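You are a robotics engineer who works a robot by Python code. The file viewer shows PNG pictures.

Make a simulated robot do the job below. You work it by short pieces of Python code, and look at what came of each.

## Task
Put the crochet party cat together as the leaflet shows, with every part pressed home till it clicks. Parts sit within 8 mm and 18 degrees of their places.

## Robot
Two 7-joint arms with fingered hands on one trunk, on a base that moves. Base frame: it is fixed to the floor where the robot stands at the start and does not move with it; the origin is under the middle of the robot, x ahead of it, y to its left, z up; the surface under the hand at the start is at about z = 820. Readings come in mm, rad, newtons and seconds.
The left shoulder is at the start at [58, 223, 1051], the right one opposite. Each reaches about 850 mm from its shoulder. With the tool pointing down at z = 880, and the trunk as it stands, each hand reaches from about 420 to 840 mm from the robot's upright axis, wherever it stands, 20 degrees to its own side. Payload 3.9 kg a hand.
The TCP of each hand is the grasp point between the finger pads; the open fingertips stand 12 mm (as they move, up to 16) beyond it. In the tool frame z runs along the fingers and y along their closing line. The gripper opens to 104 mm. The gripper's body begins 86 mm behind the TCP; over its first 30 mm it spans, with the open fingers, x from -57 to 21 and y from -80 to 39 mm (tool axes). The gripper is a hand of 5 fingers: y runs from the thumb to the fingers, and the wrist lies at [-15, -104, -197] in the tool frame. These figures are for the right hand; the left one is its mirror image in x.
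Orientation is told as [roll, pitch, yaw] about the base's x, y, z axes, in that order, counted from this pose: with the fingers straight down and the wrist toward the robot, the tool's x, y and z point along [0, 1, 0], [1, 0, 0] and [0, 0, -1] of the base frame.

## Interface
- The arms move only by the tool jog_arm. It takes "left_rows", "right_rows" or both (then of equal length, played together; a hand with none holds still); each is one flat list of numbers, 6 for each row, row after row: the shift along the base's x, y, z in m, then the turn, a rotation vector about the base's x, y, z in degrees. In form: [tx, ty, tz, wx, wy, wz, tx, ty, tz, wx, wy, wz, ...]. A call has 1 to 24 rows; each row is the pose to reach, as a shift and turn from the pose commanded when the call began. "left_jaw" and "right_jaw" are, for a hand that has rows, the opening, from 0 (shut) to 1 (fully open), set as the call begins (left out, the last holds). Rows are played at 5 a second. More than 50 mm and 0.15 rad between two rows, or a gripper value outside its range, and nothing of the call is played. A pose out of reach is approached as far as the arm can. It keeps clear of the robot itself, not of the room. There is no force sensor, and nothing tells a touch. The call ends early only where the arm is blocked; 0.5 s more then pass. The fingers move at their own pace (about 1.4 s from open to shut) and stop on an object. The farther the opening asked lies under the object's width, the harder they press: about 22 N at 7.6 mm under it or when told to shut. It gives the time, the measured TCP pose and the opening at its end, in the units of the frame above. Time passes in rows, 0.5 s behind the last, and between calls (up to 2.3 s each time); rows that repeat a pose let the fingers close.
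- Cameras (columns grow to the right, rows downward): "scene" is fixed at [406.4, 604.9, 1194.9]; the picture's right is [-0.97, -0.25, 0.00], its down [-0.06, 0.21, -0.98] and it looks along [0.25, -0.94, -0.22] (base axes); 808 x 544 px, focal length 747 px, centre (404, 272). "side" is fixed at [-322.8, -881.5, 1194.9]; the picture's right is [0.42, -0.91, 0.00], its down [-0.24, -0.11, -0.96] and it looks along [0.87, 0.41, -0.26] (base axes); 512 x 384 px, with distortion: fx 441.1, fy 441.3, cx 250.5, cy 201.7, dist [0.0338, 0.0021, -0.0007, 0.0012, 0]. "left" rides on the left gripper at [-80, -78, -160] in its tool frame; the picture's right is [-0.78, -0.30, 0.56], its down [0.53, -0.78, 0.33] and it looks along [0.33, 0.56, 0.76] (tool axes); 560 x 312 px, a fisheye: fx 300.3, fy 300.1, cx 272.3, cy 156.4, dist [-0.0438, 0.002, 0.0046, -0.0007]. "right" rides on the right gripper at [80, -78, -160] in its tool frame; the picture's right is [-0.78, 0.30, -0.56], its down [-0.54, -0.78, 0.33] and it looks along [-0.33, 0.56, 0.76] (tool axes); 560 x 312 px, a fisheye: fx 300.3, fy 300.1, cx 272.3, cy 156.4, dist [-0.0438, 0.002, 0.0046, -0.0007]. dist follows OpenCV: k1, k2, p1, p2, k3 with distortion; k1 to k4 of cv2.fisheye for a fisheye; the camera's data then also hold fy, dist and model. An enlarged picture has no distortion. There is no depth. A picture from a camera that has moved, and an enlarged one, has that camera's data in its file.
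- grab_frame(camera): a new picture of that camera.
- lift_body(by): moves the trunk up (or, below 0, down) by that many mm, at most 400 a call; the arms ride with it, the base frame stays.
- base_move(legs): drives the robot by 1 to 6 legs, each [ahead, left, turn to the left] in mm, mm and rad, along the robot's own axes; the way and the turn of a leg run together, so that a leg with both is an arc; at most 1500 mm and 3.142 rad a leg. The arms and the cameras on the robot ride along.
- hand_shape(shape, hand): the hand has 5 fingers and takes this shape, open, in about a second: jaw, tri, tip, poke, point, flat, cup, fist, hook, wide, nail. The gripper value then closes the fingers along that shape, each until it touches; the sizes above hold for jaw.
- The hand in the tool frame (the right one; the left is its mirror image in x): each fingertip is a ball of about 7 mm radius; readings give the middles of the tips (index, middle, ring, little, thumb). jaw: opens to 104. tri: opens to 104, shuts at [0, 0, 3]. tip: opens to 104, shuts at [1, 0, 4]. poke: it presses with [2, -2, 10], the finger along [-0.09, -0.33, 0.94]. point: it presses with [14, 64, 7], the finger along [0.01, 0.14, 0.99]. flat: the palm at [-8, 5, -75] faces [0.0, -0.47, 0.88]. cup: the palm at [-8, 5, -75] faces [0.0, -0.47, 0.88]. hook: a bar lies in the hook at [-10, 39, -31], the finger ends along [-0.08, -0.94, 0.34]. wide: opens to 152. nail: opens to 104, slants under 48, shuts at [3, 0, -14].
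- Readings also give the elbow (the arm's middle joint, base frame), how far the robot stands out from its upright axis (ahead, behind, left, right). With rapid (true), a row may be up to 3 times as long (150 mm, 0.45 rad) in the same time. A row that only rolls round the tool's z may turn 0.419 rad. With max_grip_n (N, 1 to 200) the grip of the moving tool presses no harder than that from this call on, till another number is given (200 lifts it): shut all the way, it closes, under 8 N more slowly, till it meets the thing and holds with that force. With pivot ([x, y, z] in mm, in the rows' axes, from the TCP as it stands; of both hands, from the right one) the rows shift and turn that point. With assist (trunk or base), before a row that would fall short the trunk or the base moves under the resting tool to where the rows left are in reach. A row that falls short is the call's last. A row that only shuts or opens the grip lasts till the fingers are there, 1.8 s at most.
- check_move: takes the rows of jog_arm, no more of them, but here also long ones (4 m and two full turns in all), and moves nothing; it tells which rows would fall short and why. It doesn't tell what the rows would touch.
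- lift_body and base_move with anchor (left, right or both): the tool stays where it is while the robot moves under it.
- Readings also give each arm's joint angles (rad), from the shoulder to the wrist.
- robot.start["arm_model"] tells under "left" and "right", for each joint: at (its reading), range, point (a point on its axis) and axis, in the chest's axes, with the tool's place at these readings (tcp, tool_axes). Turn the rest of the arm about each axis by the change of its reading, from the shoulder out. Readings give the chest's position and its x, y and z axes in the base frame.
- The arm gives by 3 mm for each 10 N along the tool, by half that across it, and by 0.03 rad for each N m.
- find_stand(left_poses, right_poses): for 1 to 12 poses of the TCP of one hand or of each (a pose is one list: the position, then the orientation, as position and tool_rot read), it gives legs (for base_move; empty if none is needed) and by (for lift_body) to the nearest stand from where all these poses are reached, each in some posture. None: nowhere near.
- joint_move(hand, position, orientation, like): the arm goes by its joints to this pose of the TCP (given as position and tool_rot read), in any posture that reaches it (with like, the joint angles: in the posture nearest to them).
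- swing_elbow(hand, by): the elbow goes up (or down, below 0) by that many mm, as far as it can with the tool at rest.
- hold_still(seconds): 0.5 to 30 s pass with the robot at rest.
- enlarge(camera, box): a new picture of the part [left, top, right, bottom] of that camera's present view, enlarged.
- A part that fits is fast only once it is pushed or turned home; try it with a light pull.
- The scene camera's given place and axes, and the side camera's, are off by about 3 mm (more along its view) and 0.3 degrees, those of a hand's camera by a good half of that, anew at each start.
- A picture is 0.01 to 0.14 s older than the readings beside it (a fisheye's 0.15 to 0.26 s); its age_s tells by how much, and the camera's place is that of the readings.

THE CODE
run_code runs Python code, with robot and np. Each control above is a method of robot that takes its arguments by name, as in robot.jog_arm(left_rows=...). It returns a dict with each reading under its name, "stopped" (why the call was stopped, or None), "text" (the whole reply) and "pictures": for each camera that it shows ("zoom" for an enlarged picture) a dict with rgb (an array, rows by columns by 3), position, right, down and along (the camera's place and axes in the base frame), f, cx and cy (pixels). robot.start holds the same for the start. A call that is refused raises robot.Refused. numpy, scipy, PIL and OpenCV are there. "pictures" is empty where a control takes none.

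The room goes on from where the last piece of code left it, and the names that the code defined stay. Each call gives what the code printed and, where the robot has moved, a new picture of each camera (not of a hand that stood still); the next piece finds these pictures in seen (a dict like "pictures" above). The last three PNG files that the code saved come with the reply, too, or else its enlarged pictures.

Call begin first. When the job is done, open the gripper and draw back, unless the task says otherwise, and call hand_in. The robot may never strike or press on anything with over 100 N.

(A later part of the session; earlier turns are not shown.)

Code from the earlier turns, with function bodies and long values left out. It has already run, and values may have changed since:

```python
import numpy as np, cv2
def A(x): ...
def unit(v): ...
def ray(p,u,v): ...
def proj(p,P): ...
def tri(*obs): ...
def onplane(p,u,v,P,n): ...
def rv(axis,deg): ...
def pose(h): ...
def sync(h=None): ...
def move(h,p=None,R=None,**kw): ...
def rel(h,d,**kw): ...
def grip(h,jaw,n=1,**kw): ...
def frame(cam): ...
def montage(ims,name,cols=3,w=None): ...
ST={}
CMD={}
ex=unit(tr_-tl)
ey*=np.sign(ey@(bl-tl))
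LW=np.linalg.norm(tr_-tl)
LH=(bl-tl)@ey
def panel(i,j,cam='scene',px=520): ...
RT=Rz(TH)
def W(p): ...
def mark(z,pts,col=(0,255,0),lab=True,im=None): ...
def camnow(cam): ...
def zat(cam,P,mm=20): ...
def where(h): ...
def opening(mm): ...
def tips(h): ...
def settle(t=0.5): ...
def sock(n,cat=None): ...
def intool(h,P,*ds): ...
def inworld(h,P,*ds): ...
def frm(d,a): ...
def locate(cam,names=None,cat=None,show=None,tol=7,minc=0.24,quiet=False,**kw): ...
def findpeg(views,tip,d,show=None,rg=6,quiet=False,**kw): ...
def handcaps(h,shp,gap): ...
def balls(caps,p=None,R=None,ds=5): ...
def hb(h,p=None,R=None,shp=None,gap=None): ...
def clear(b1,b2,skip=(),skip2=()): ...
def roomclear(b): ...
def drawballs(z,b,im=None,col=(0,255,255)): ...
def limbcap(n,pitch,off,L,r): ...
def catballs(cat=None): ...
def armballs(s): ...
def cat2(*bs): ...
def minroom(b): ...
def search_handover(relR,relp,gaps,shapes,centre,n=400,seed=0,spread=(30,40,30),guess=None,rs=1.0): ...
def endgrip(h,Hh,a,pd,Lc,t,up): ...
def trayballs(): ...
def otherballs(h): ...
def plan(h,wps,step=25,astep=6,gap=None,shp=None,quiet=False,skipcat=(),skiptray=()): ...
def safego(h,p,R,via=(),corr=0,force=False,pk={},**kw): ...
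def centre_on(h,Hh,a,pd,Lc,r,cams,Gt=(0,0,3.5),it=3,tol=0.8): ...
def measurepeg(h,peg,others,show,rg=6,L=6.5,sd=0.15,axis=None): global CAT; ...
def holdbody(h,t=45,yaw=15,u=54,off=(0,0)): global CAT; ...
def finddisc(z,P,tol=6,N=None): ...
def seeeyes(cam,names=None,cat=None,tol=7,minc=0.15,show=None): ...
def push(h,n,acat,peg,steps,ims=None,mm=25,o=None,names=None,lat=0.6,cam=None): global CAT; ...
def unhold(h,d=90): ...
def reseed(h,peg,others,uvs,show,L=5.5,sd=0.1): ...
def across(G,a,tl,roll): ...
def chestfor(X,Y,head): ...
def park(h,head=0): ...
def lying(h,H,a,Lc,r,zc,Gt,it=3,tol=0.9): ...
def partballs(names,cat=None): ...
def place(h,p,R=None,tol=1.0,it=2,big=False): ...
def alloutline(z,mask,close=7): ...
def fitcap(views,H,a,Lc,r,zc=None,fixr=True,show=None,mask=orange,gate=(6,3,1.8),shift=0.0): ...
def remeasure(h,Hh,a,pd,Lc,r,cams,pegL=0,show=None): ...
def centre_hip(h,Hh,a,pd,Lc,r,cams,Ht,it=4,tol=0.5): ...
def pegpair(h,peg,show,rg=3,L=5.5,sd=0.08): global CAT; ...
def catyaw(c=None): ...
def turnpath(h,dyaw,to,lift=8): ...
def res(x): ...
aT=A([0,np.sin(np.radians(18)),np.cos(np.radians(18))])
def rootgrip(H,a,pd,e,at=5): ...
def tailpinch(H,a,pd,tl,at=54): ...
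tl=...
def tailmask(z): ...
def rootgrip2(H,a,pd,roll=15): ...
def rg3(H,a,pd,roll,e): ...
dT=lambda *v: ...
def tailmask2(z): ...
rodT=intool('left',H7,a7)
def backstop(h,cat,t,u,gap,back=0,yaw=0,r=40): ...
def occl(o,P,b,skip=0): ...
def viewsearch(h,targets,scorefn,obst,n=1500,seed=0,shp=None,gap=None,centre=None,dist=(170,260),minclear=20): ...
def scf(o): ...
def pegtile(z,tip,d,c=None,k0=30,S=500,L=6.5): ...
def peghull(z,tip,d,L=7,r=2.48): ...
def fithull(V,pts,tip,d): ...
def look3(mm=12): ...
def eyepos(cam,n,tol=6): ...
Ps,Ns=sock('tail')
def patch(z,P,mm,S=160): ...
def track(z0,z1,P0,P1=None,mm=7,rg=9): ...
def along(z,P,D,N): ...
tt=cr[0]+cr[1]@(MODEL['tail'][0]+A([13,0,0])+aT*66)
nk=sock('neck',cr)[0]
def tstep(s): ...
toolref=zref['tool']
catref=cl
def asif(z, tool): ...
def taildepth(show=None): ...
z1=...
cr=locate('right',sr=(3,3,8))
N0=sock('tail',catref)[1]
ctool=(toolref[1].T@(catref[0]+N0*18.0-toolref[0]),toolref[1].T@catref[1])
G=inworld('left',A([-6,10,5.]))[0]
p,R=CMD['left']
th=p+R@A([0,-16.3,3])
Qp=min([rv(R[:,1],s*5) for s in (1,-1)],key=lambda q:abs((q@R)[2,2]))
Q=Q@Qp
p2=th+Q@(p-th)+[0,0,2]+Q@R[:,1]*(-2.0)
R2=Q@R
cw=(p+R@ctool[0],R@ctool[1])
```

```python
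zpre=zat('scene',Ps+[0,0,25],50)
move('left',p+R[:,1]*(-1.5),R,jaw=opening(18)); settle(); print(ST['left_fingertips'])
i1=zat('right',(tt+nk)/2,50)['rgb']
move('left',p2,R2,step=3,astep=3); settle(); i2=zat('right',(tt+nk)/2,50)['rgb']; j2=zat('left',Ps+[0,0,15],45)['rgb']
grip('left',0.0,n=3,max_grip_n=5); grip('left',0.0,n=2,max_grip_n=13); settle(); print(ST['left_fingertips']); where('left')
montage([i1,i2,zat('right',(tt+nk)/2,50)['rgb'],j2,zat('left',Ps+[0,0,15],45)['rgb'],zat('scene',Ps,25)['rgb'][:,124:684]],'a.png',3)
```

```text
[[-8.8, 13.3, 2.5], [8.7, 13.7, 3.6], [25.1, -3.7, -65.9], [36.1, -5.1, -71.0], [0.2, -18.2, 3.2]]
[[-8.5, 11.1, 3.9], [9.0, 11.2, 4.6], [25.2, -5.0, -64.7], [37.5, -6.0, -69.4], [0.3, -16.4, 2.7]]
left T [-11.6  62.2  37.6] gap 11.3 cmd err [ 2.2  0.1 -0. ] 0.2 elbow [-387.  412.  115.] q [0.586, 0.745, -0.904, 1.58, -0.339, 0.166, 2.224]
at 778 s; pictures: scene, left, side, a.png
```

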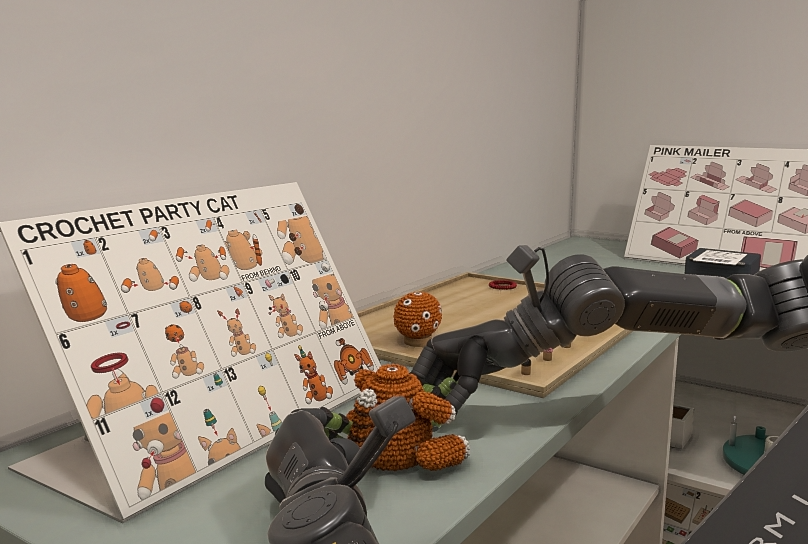

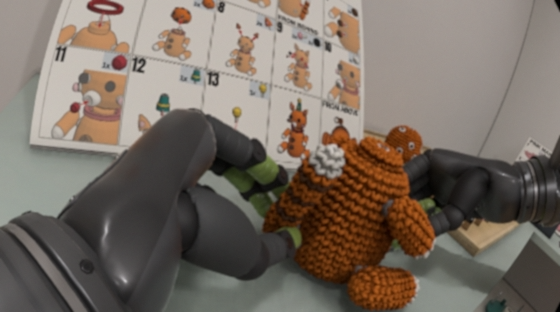

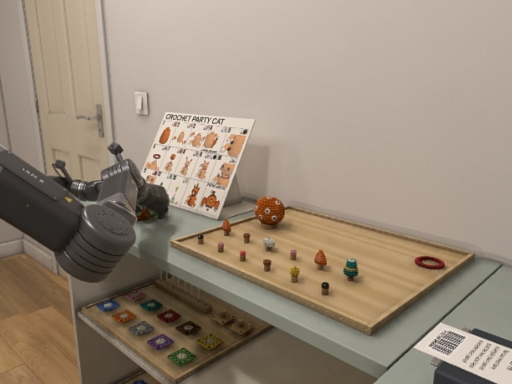

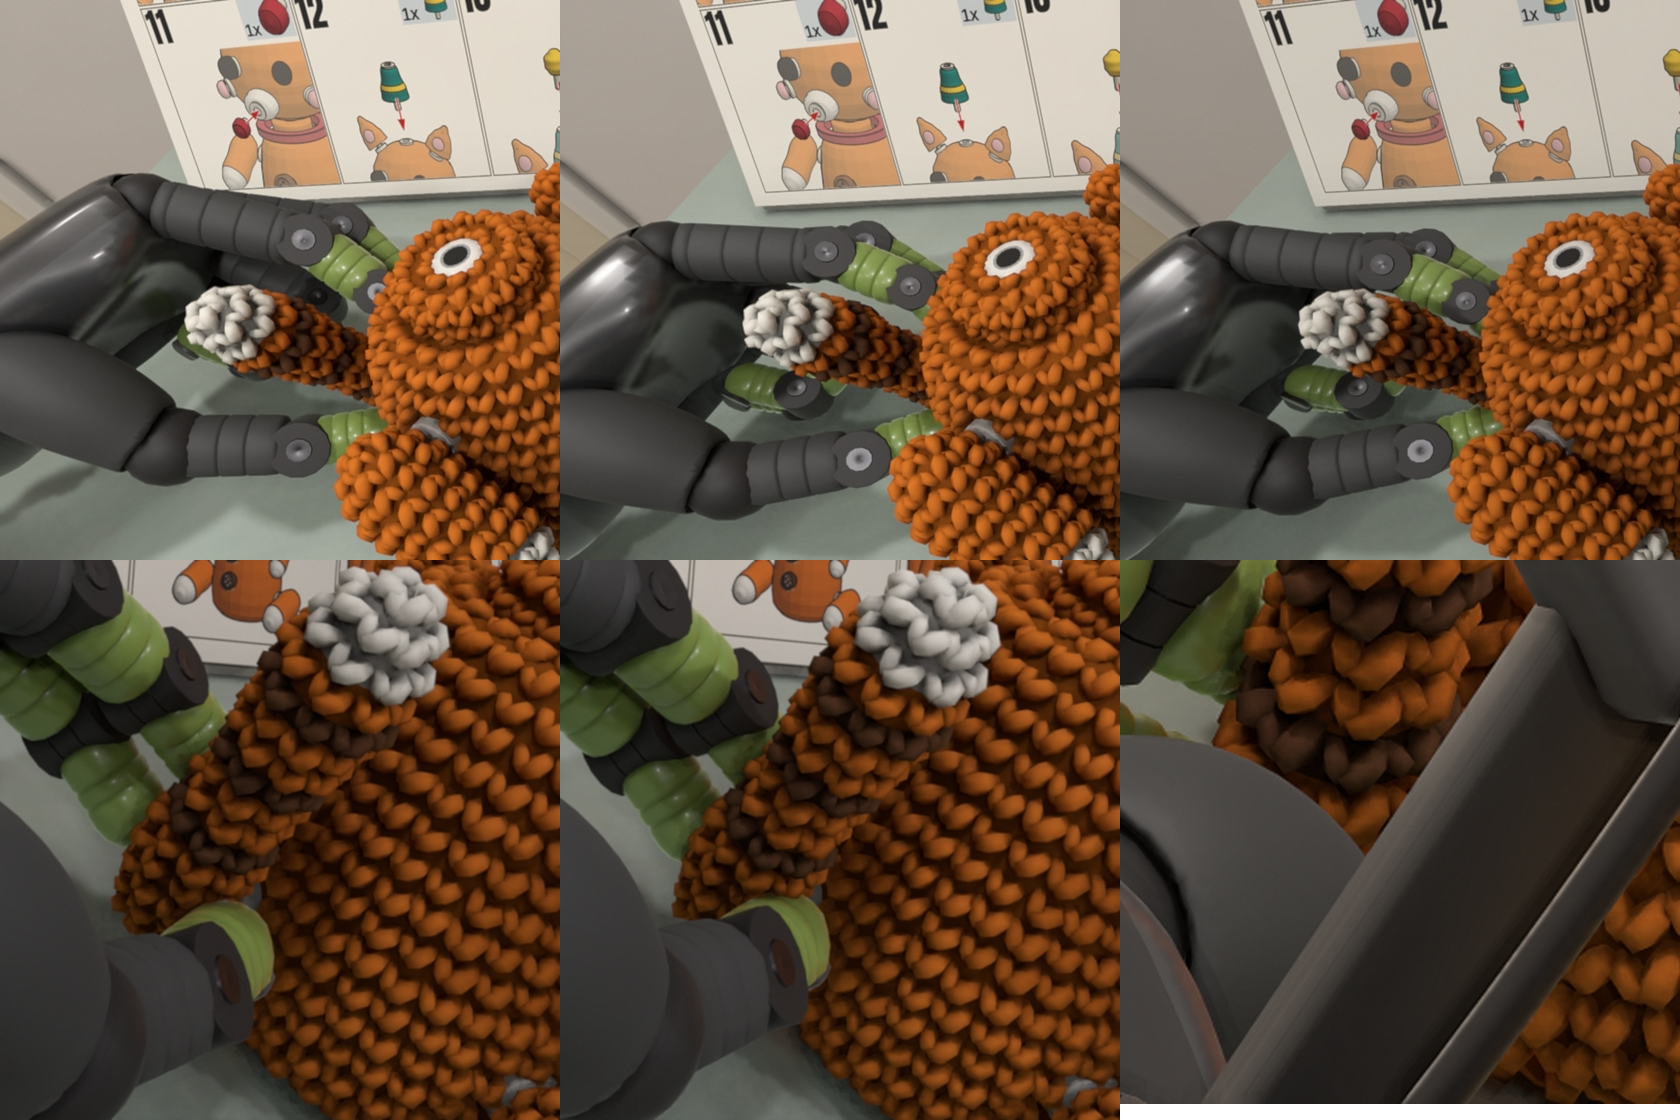

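```python
class Rel:
    """follow stitches of the fixed part and of the held part in one hand's camera"""
    def __init__(s,h,body,part,N,mm=45,w=5):
        s.h=h; s.body=body; s.part=part; s.N=N; s.mm=mm; s.w=w; s.c=np.mean(body+part,0); s.z=zat(h,s.c,mm); s.tool=s.z['tool']; s.ct=intool(h,s.c)[0]; s.last=[P.copy() for P in body]
    def __call__(s):
        z=asif(zat(s.h,inworld(s.h,s.ct)[0],s.mm),s.tool); b=[];q=[]
        for i,P in enumerate(s.body):
            P1,k=track(s.z,z,P,s.last[i],mm=s.w,rg=5); b.append(along(z,P1,P1-P,s.N)); q.append(k)
            if k>0.7: s.last[i]=P1
        t=[]
        for P in s.part:
            P1,k=track(s.z,z,P,mm=s.w,rg=5); t.append(along(z,P1,P1-P,s.N)); q.append(k)
        s.im=z['rgb']; d=np.median(b)-np.median(t) if t else np.median(b)
        print('  body came',A(b).round(1),'part slipped',A(t).round(1),'q %.2f'%min(q),'=> in by %.2f'%d); return d
cr=locate('right'); cw=(cr[0],cr[1]); Ps,Ns=sock('tail',cr); lc=camnow('left')['position']
body=[cw[0]+cw[1]@[r*np.cos(np.radians(az)),r*np.sin(np.radians(az)),u] for az,u,r in ((30,27,40),(38,38,39),(32,17,39.5))]
T=Ps+Ns*12+cw[1]@aT*14; T=T+unit(lc-T)*9
rl=Rel('left',body,[T],Ns,mm=35); i0=mark(rl.z,proj(rl.z,body+[T]))
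sync('left')
for s in (2,2,2,2):
    rel('left',-Ns*s,step=3); settle(); print('lag %.1f'%((pose('left')[0]-CMD['left'][0])@Ns),'right',(RT.T@(pose('right')[0]-CMD['right'][0])).round(1),end=''); dd=rl()
montage([i0,rl.im,zat('right',(tt+nk)/2,50)['rgb']],'a.png',3)
```

```text
cat by ['right'] ['neck', 'b1', 'b2'] T [-18.18   4.84  -0.29] rpy [ 0.   -0.34 79.33] res 0.00 sd [0.3 0.1 0.3 0.3 0.3 0.5]
lag 0.7 right [-3.9 -0.4 -0.2]  body came [0.4 0.4 0.5] part slipped [0.1] q 0.96 => in by 0.25
lag 0.7 right [-3.9 -0.8 -0.1]  body came [0.8 0.9 0.8] part slipped [0.2] q 0.96 => in by 0.59
lag 3.9 right [-5.  -1.7  0.1]  body came [0.8 0.9 0.8] part slipped [0.4] q 0.96 => in by 0.48
lag 3.8 right [-3.7 -1.5  0.4]  body came [1.8 1.8 1.8] part slipped [0.5] q 0.95 => in by 1.31
at 783 s; pictures: scene, left, side, a.png
```

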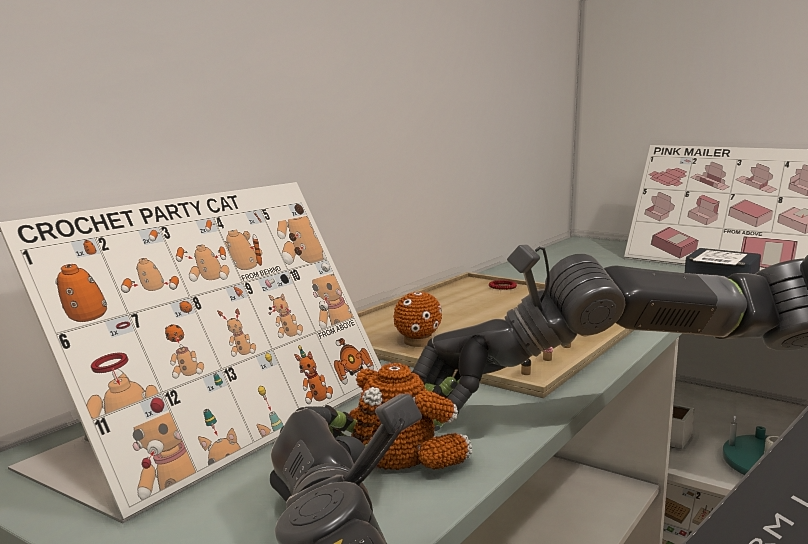

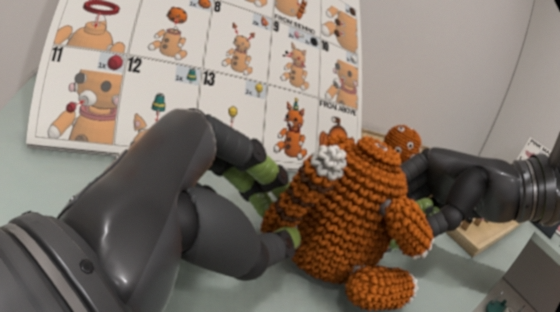

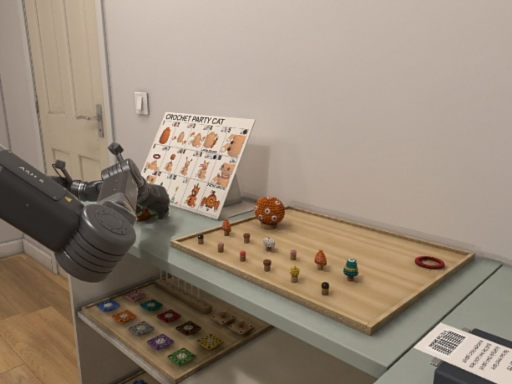

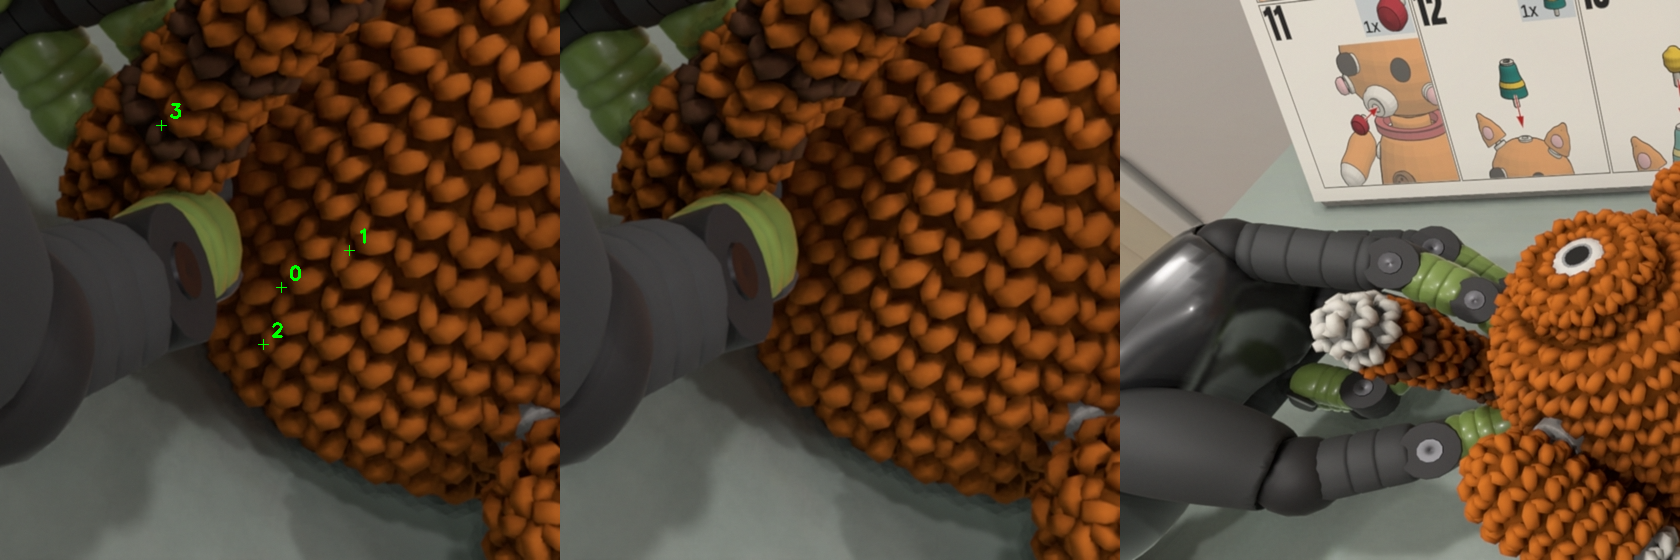

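```python
for s in (2,2,2):
    rel('left',-Ns*s,step=3); settle(); print('lag %.1f'%((pose('left')[0]-CMD['left'][0])@Ns),'right',(RT.T@(pose('right')[0]-CMD['right'][0])).round(1),end=''); dd=rl()
    if (pose('left')[0]-CMD['left'][0])@Ns>6.3: break
montage([i0,rl.im,zat('right',(tt+nk)/2,50)['rgb']],'a.png',3)
```

```text
lag 5.6 right [-4.  -1.7  0.2]  body came [2.2 2.4 2.2] part slipped [0.4] q 0.92 => in by 1.78
lag 4.9 right [-4.7 -5.2 -0.5]  body came [2.8 3.  2.8] part slipped [0.8] q 0.90 => in by 2.03
lag 5.3 right [-5.1 -4.3 -0.2]  body came [3.6 3.9 3.6] part slipped [1.1] q 0.86 => in by 2.52
at 786 s; pictures: scene, left, side, a.png
```

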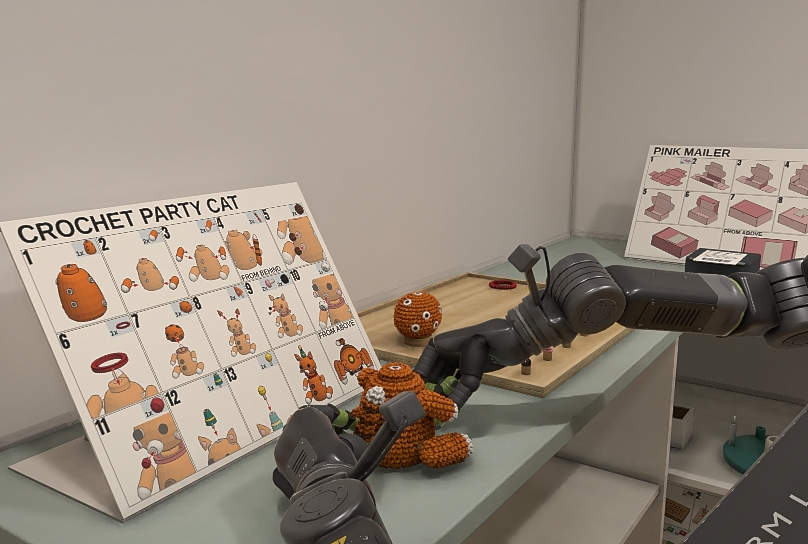

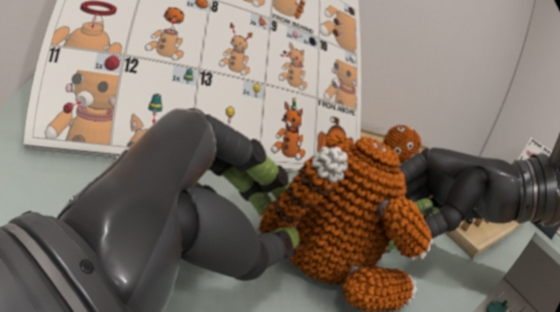

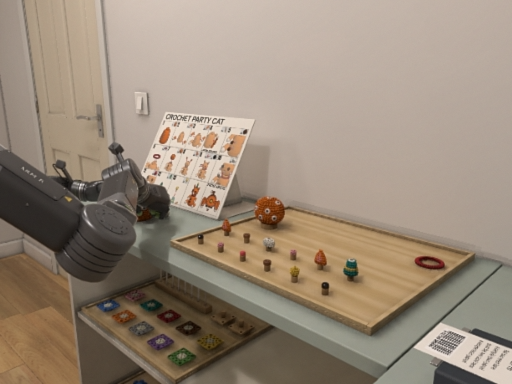

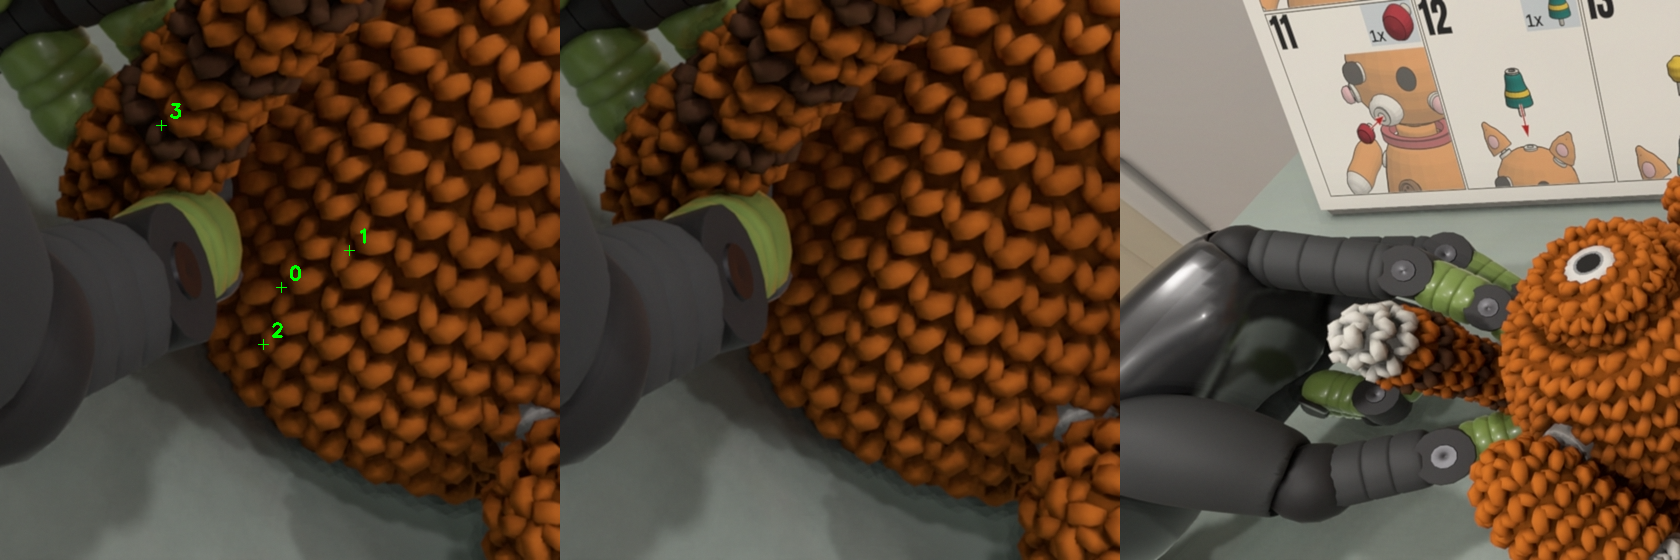

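```python
c1=locate('right',cat=cr,sr=(3,3,8))
for s in (-5,-4,-3,-3,-2.5):
    rel('left',-Ns*s,step=3); settle(); print('lag %.1f'%((pose('left')[0]-CMD['left'][0])@Ns),'right',(RT.T@(pose('right')[0]-CMD['right'][0])).round(1),end=''); dd=rl()
    c1=locate('right',cat=c1,sr=(3,3,8))
    if dd<-0.8: break
montage([i0,rl.im,zat('right',(tt+nk)/2,50)['rgb']],'a.png',3)
```

```text
cat by ['right'] ['neck', 'b1', 'b2'] T [-21.56  -0.6   -0.67] rpy [ 1.49 -0.   80.9 ] res 0.01 sd [0.3 0.1 0.4 0.3 0.4 0.5]
lag 3.4 right [-4.  -3.4  0.4]  body came [2.9 3.  2.9] part slipped [0.1] q 0.85 => in by 2.87
cat by ['right'] ['neck', 'b1', 'b2'] T [-17.54   1.23   0.66] rpy [-0.01 -0.29 80.53] res 0.01 sd [0.3 0.1 0.4 0.3 0.4 0.5]
lag 1.0 right [-5.3 -1.  -0.5]  body came [2.6 2.7 2.6] part slipped [-0.] q 0.88 => in by 2.62
cat by ['right'] ['neck', 'b1', 'b2'] T [-19.39   4.05   0.18] rpy [-0.06 -0.19 80.11] res 0.00 sd [0.3 0.1 0.4 0.3 0.4 0.5]
lag 0.2 right [-4.4 -2.8 -0.5]  body came [1.1 1.1 1.1] part slipped [-0.3] q 0.93 => in by 1.40
cat by ['right'] ['neck', 'b1', 'b2'] T [-18.33   2.21  -0.23] rpy [ 0.11  0.09 80.76] res 0.00 sd [0.3 0.1 0.4 0.3 0.4 0.5]
lag 0.9 right [-4.3 -2.5 -0.5]  body came [ 0.  -0.1  0. ] part slipped [-0.6] q 0.95 => in by 0.65
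cat by ['right'] ['neck', 'b2'] T [-16.27   5.7   -0.32] rpy [-0.08 -0.59 82.36] res 0.00 sd [2.  0.9 1.4 1.5 2.4 3.8]
lag 2.6 right [-4.3 -2.5 -0.5]  body came [ 0.  -0.2  0. ] part slipped [-0.2] q 0.95 => in by 0.19
cat by ['right'] ['neck', 'b2'] T [-15.33   8.38  -0.29] rpy [-0.06 -0.68 82.56] res 0.00 sd [2.  0.9 1.4 1.5 2.4 3.9]
at 793 s; pictures: scene, right, left, side, a.png
```

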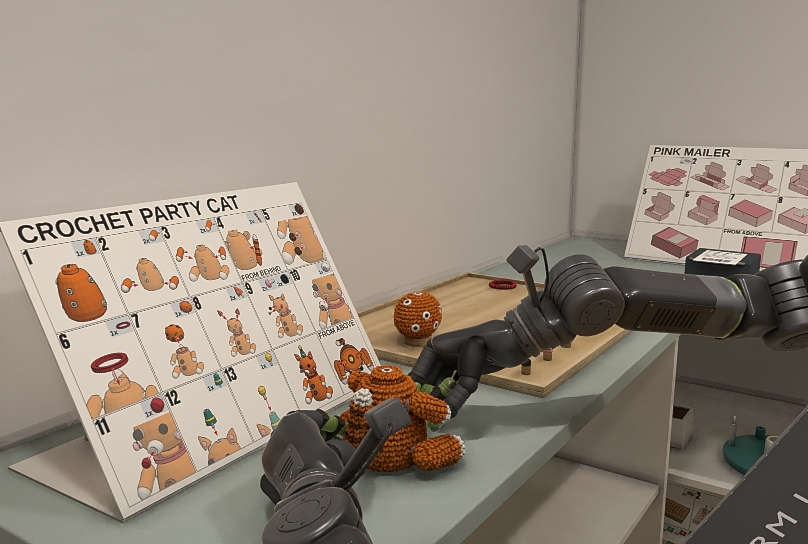

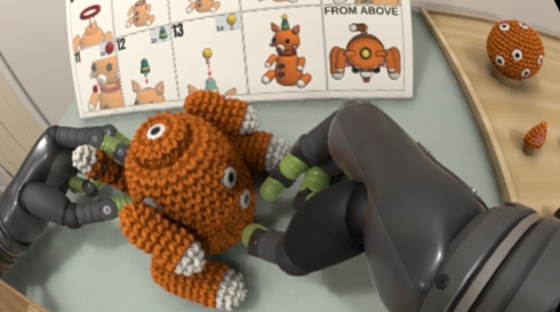

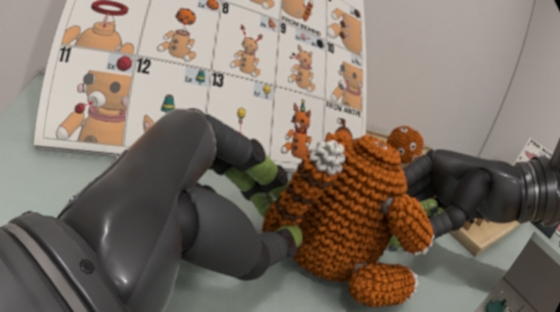

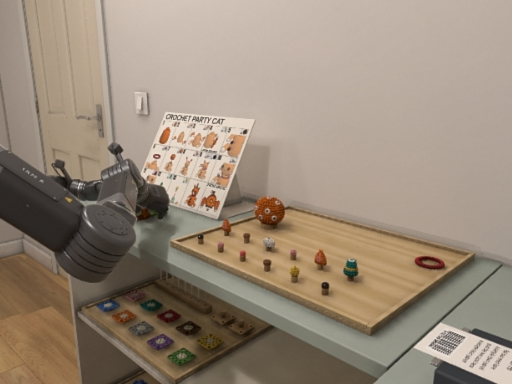

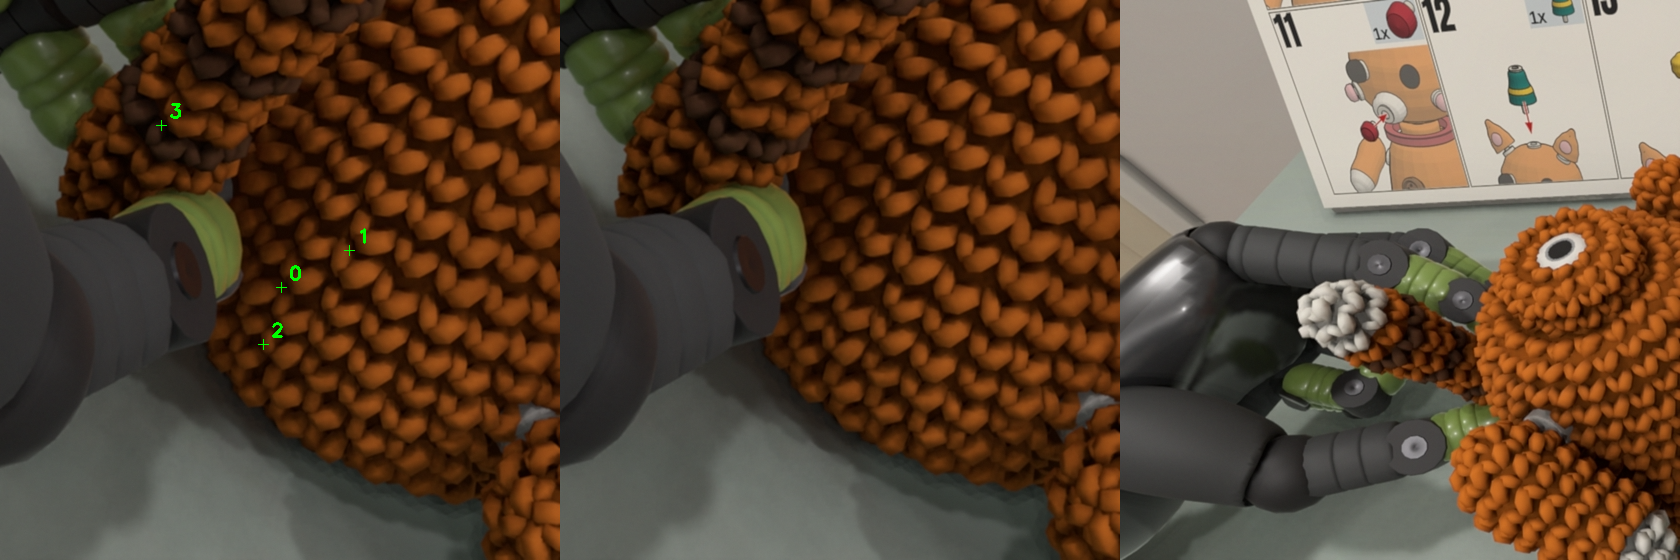

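```python
rel('left',-Ns*6.5,step=3); settle(); rl(); c1=locate('right',cat=c1,sr=(3,3,8))
za=zat('right',(tt+nk)/2,50); zl0=zat('left',Ps+[0,0,20],45)
p,R=CMD['left']
move('left',p+R[:,1]*(-1.5),R,jaw=opening(20)); settle(); print(ST['left_fingertips'])
zb=zat('right',(tt+nk)/2,50); zl1=zat('left',Ps+[0,0,20],45)
montage([za['rgb'],zb['rgb'],zl0['rgb'],zl1['rgb'],zat('left',Ps,15)['rgb'],zat('scene',Ps+[0,0,30],45)['rgb'][:,124:684]],'a.png',3)
```

```text
body came [0.4 0.2 0.4] part slipped [0.2] q 0.94 => in by 0.14
cat by ['right'] ['neck', 'b2'] T [-15.62   2.04  -0.38] rpy [-0.36 -0.52 84.  ] res 0.00 sd [2.  0.8 1.4 1.4 2.4 3.9]
[[-8.3, 18.2, 3.9], [7.6, 17.1, 5.3], [24.5, -5.9, -63.0], [36.5, -6.9, -68.5], [-1.1, -18.9, 3.6]]
at 796 s; pictures: scene, left, side, a.png
```

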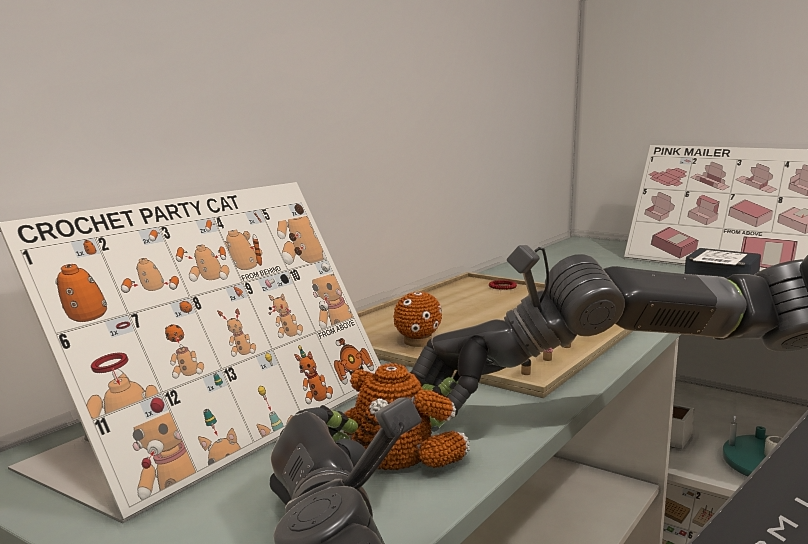

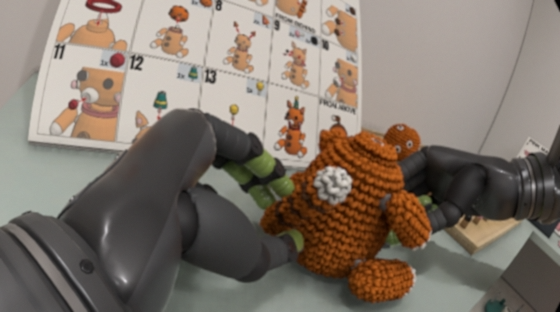

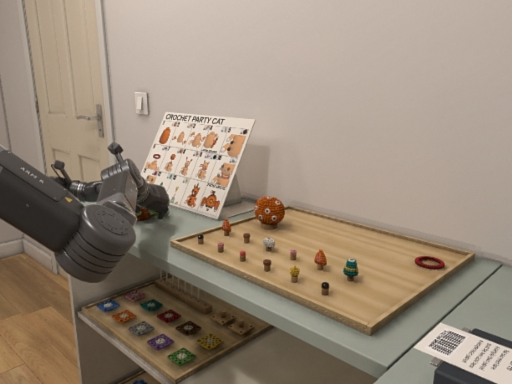

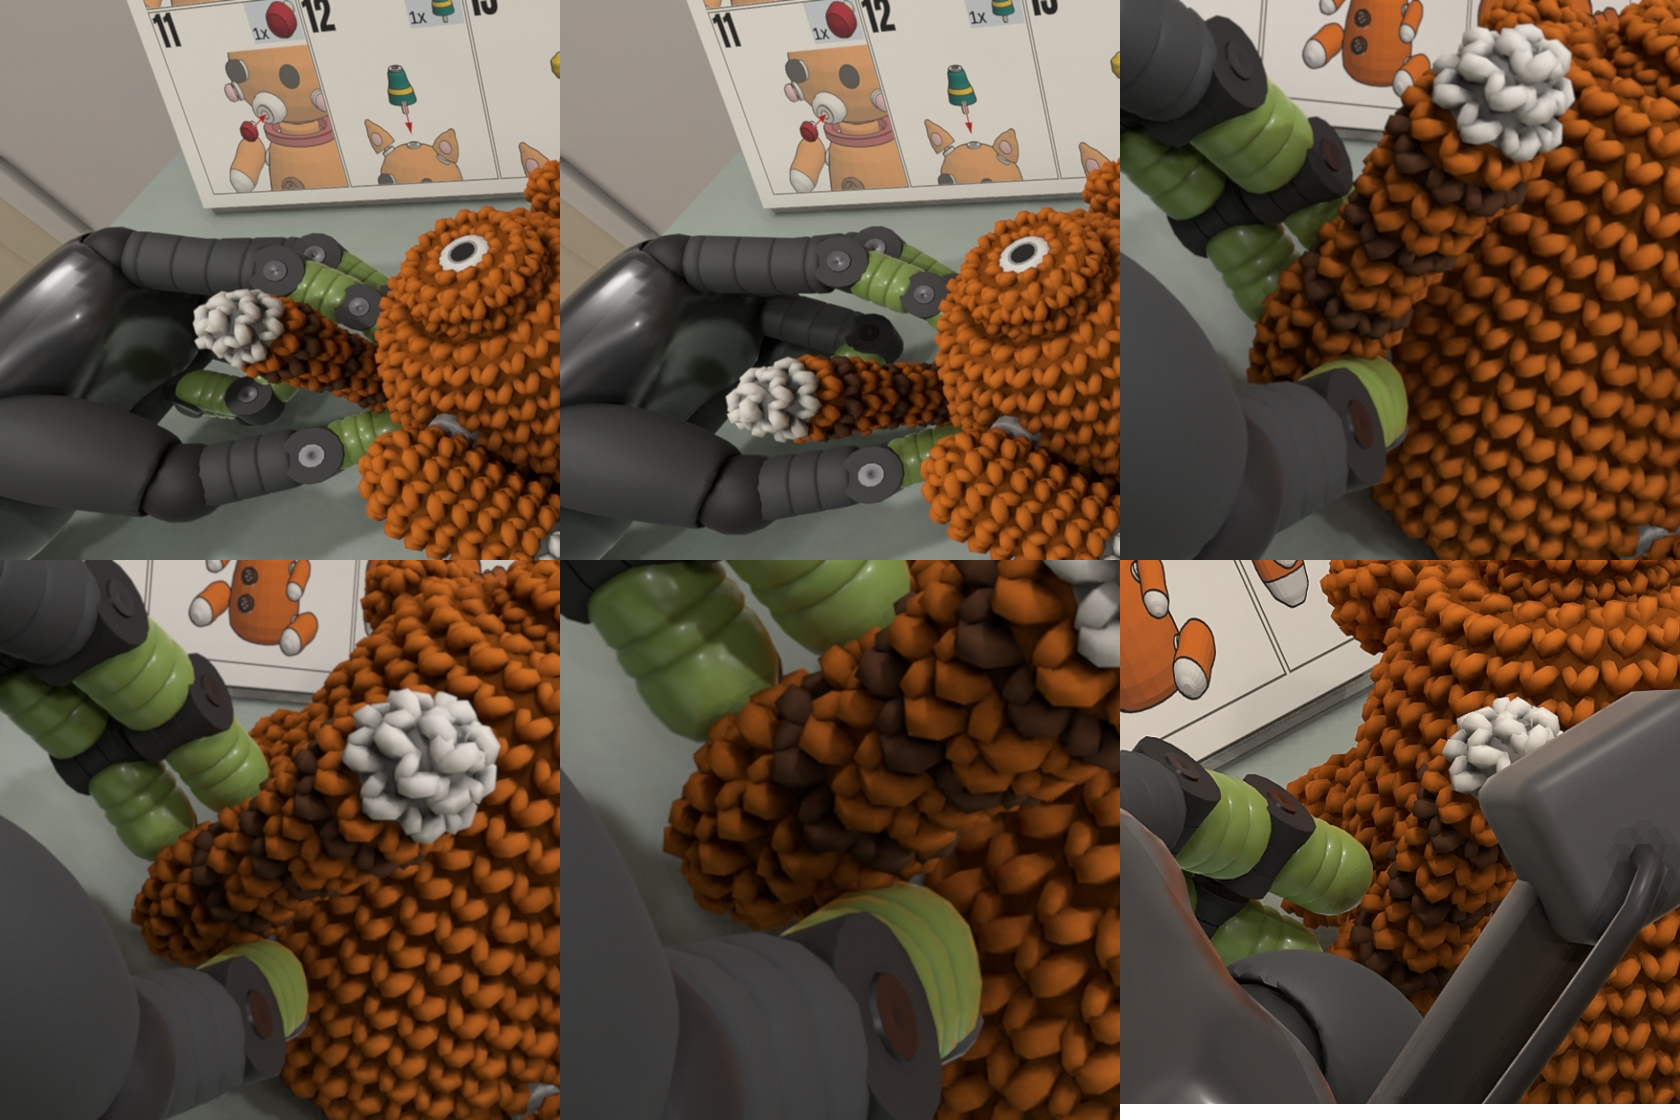

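```python
grip('left',0.0,n=3,max_grip_n=4); settle(); print(ST['left_fingertips'])
```

```text
[[-8.2, 10.8, 5.0], [8.4, 15.0, 4.1], [25.4, -6.4, -61.8], [36.5, -7.1, -68.2], [-0.3, -15.9, 3.0]]
at 797 s; pictures: scene, left, side
```

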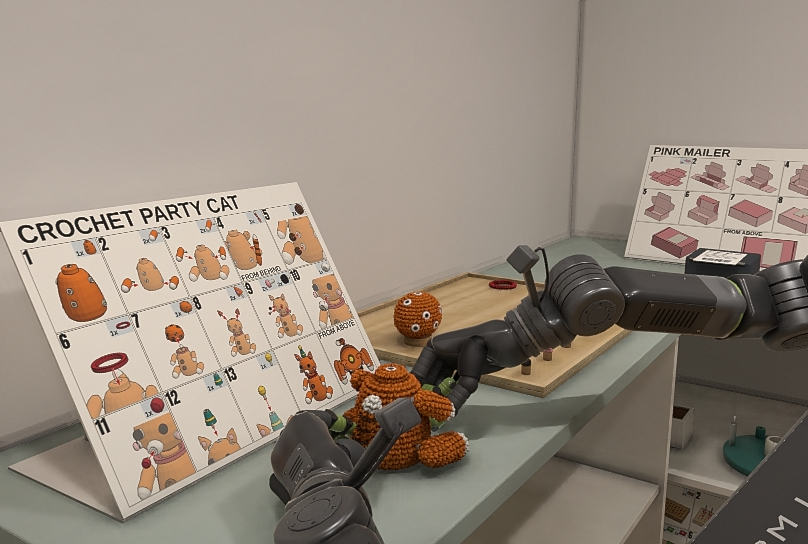

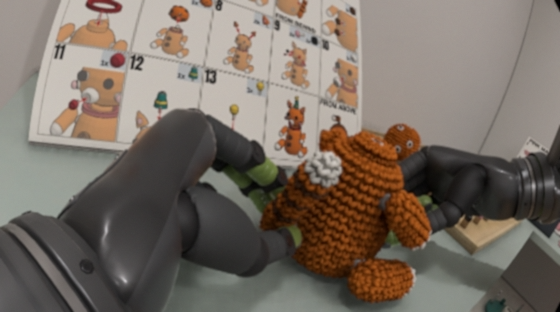

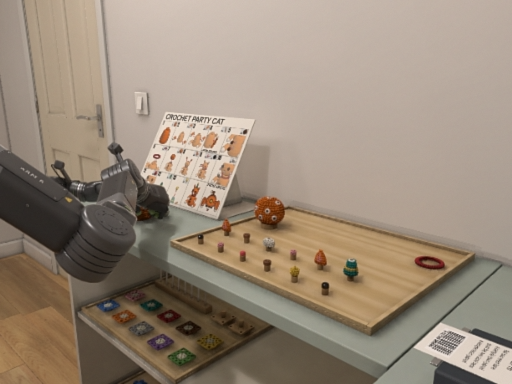

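```python
def panel2(i,j,cam,px=600):
    o=tl+ex*LW*j/5+ey*LH*i/3; z=zat(cam,o+ex*LW/10+ey*LH/6,62)
    h=int(px*(LH/3)/(LW/5)); U,V=np.meshgrid(np.arange(px),np.arange(h))
    P=o+U[...,None]*ex*LW/5/px+V[...,None]*ey*LW/5/px
    m=proj(z,P.reshape(-1,3)).reshape(h,px,2).astype(np.float32)
    return cv2.remap(z['rgb'],m[...,0],m[...,1],cv2.INTER_CUBIC)
frame('scene')
montage([panel(0,3,px=600),panel2(2,4,'right'),panel2(2,3,'right')],'a.png',3)
```

```text
Traceback (most recent call last):
  File "code146", line 8, in <module>
    montage([panel(0,3,px=600),panel2(2,4,'right'),panel2(2,3,'right')],'a.png',3)
             ~~~~~^^^^^^^^^^^^
  File "code10", line 20, in panel
    z=zoom(cam,[max(0,uv[:,0].min()-3),max(0,uv[:,1].min()-3),uv[:,0].max()+3,uv[:,1].max()+3])
Refused: 941.7700335847146 is not a number from 0 to 808
at 797 s; pictures: none, as the robot has not moved
```

```python
print(tl,ex,ey,LW,LH)
LP=W([117,0,0]); LN=RT@unit([-1,0,0.535]); Lx=RT@A([0,-1,0.]); Ly=np.cross(Lx,LN); Ly*=-np.sign(Ly[2])
def leaf(cam,C,half=(45,50),px=620):
    z=zat(cam,C,max(half)*1.15); h=int(px*half[1]/half[0]); U,V=np.meshgrid(np.linspace(-half[0],half[0],px),np.linspace(-half[1],half[1],h))
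    m=proj(z,(C+U[...,None]*Lx+V[...,None]*Ly).reshape(-1,3)).reshape(h,px,2).astype(np.float32)
    return cv2.remap(z['rgb'],m[...,0],m[...,1],cv2.INTER_CUBIC)
sc_=camnow('scene'); rc=camnow('right')
C4=onplane(sc_,247,248,LP,LN); C15=onplane(rc,375,58,LP,LN); C14=onplane(rc,287,58,LP,LN)
montage([leaf('scene',C4),leaf('right',C15),leaf('right',C14)],'a.png',3)
```

```text
30 [-0.36 -0.93  0.01] [-0.44  0.16 -0.88] 379.6141473365745 261.2733755844485
at 797 s; pictures: a.png
```

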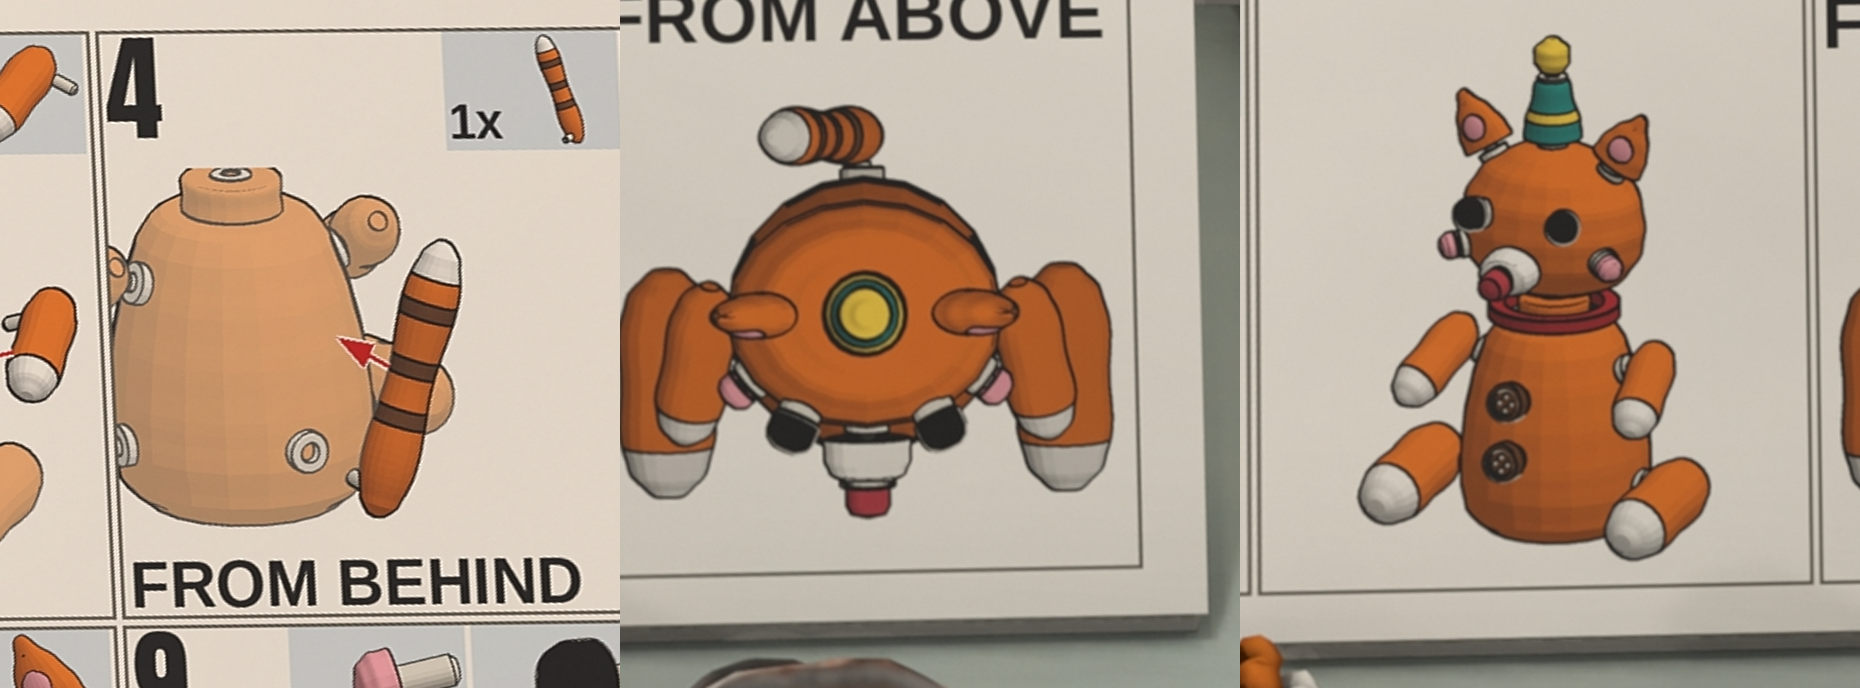

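```python
grip('left',0.0,n=3,max_grip_n=13); settle(); print(ST['left_fingertips'])
def whitetip(z,P,r=9):
    im=cv2.GaussianBlur(z['rgb'],(0,0),1.5).astype(float); m=((im.min(2)>0.72*im.max(2))&(im.max(2)>70)).astype(np.uint8)
    sc=z['f']/np.linalg.norm(P-z['position']); u=proj(z,P); yy,xx=np.mgrid[:m.shape[0],:m.shape[1]]
    for k in range(6):
        w=m*(np.hypot(xx-u[0],yy-u[1])<(r+1.5)*sc); u=A([(w*xx).sum(),(w*yy).sum()])/w.sum()
    return u
c1=locate('right',cat=c1,sr=(1,1,8),minc=0.2,tol=8)
Ps,Ns=sock('tail',c1); tt2=Ps+Ns*13+c1[1]@A([0,np.sin(0.42),np.cos(0.42)])*68
zz=[zat(c,tt2,25) for c in ('right','left','scene')]
montage([mark(z,[proj(z,tt2)]) for z in zz],'a.png',3,w=560)
```

```text
[[-9.0, 9.6, 4.7], [9.4, 12.9, 4.3], [25.6, -4.1, -65.0], [36.7, -4.4, -69.4], [-0.3, -14.6, 3.1]]
cat by ['right'] ['neck', 'b1', 'b2'] T [-15.69   2.34  -0.33] rpy [-0.36 -0.44 83.74] res 0.00 sd [0.3 0.1 0.4 0.3 0.3 0.5]
at 799 s; pictures: scene, side, a.png
```

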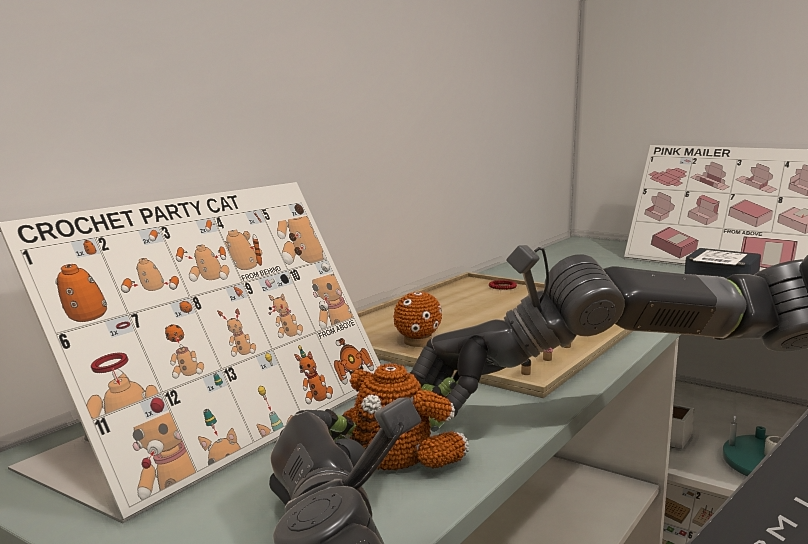

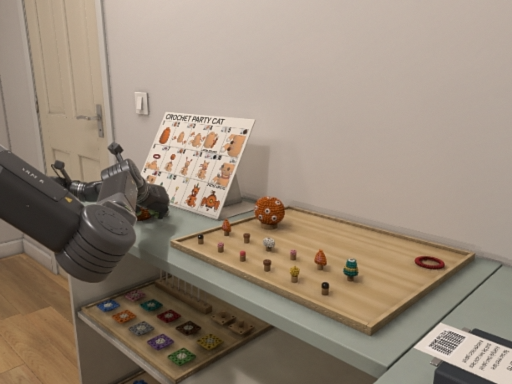

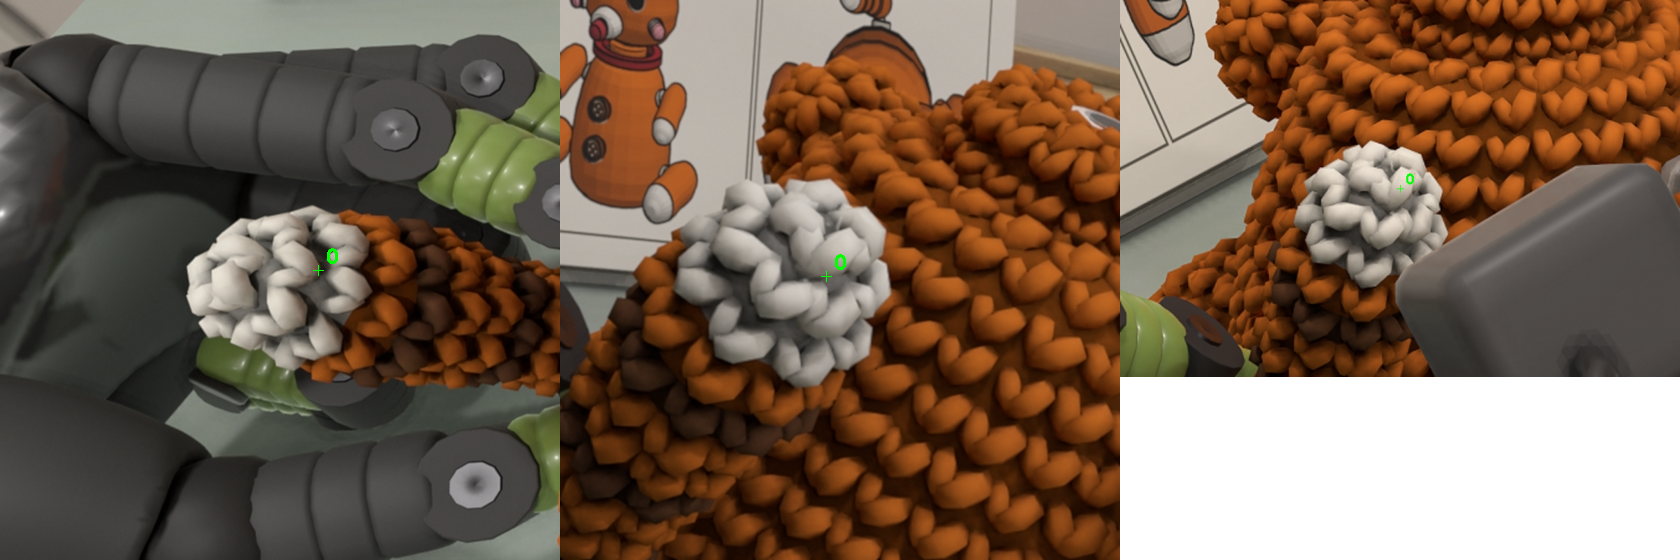

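```python
def tailtip(c,show=None,guess=None):
    nk_=sock('neck',c)[0]; g=guess if guess is not None else tt2; obs_=[]
    for cam in ('right','scene'):
        z=zat(cam,g,25); u=whitetip(z,g)
        zn=zat(cam,nk_,10); k=finddisc(zn,nk_,6,sock('neck',c)[1]); o,d=ray(zn,*k); off=nk_-(o+d*((nk_-o)@d))
        z=dict(z); z['position']=z['position']+off; obs_.append((z,*u))
        if show is not None: show.append(mark(z,[u]))
    X,e=tri(*obs_); q=c[1].T@(X-sock('tail',c)[0]); print('tail tip in cat frame from socket',q.round(1),'lean %.1f'%np.degrees(np.arctan2(q[1],q[2])),'miss',e.round(1)); return X,q
ims=[]; X,q=tailtip(c1,ims,tt2+Ns*3)
montage(ims,'a.png',2,w=500)
```

```text
tail tip in cat frame from socket [17.3 29.3 61.5] lean 25.5 miss [1. 1.]
at 799 s; pictures: a.png
```

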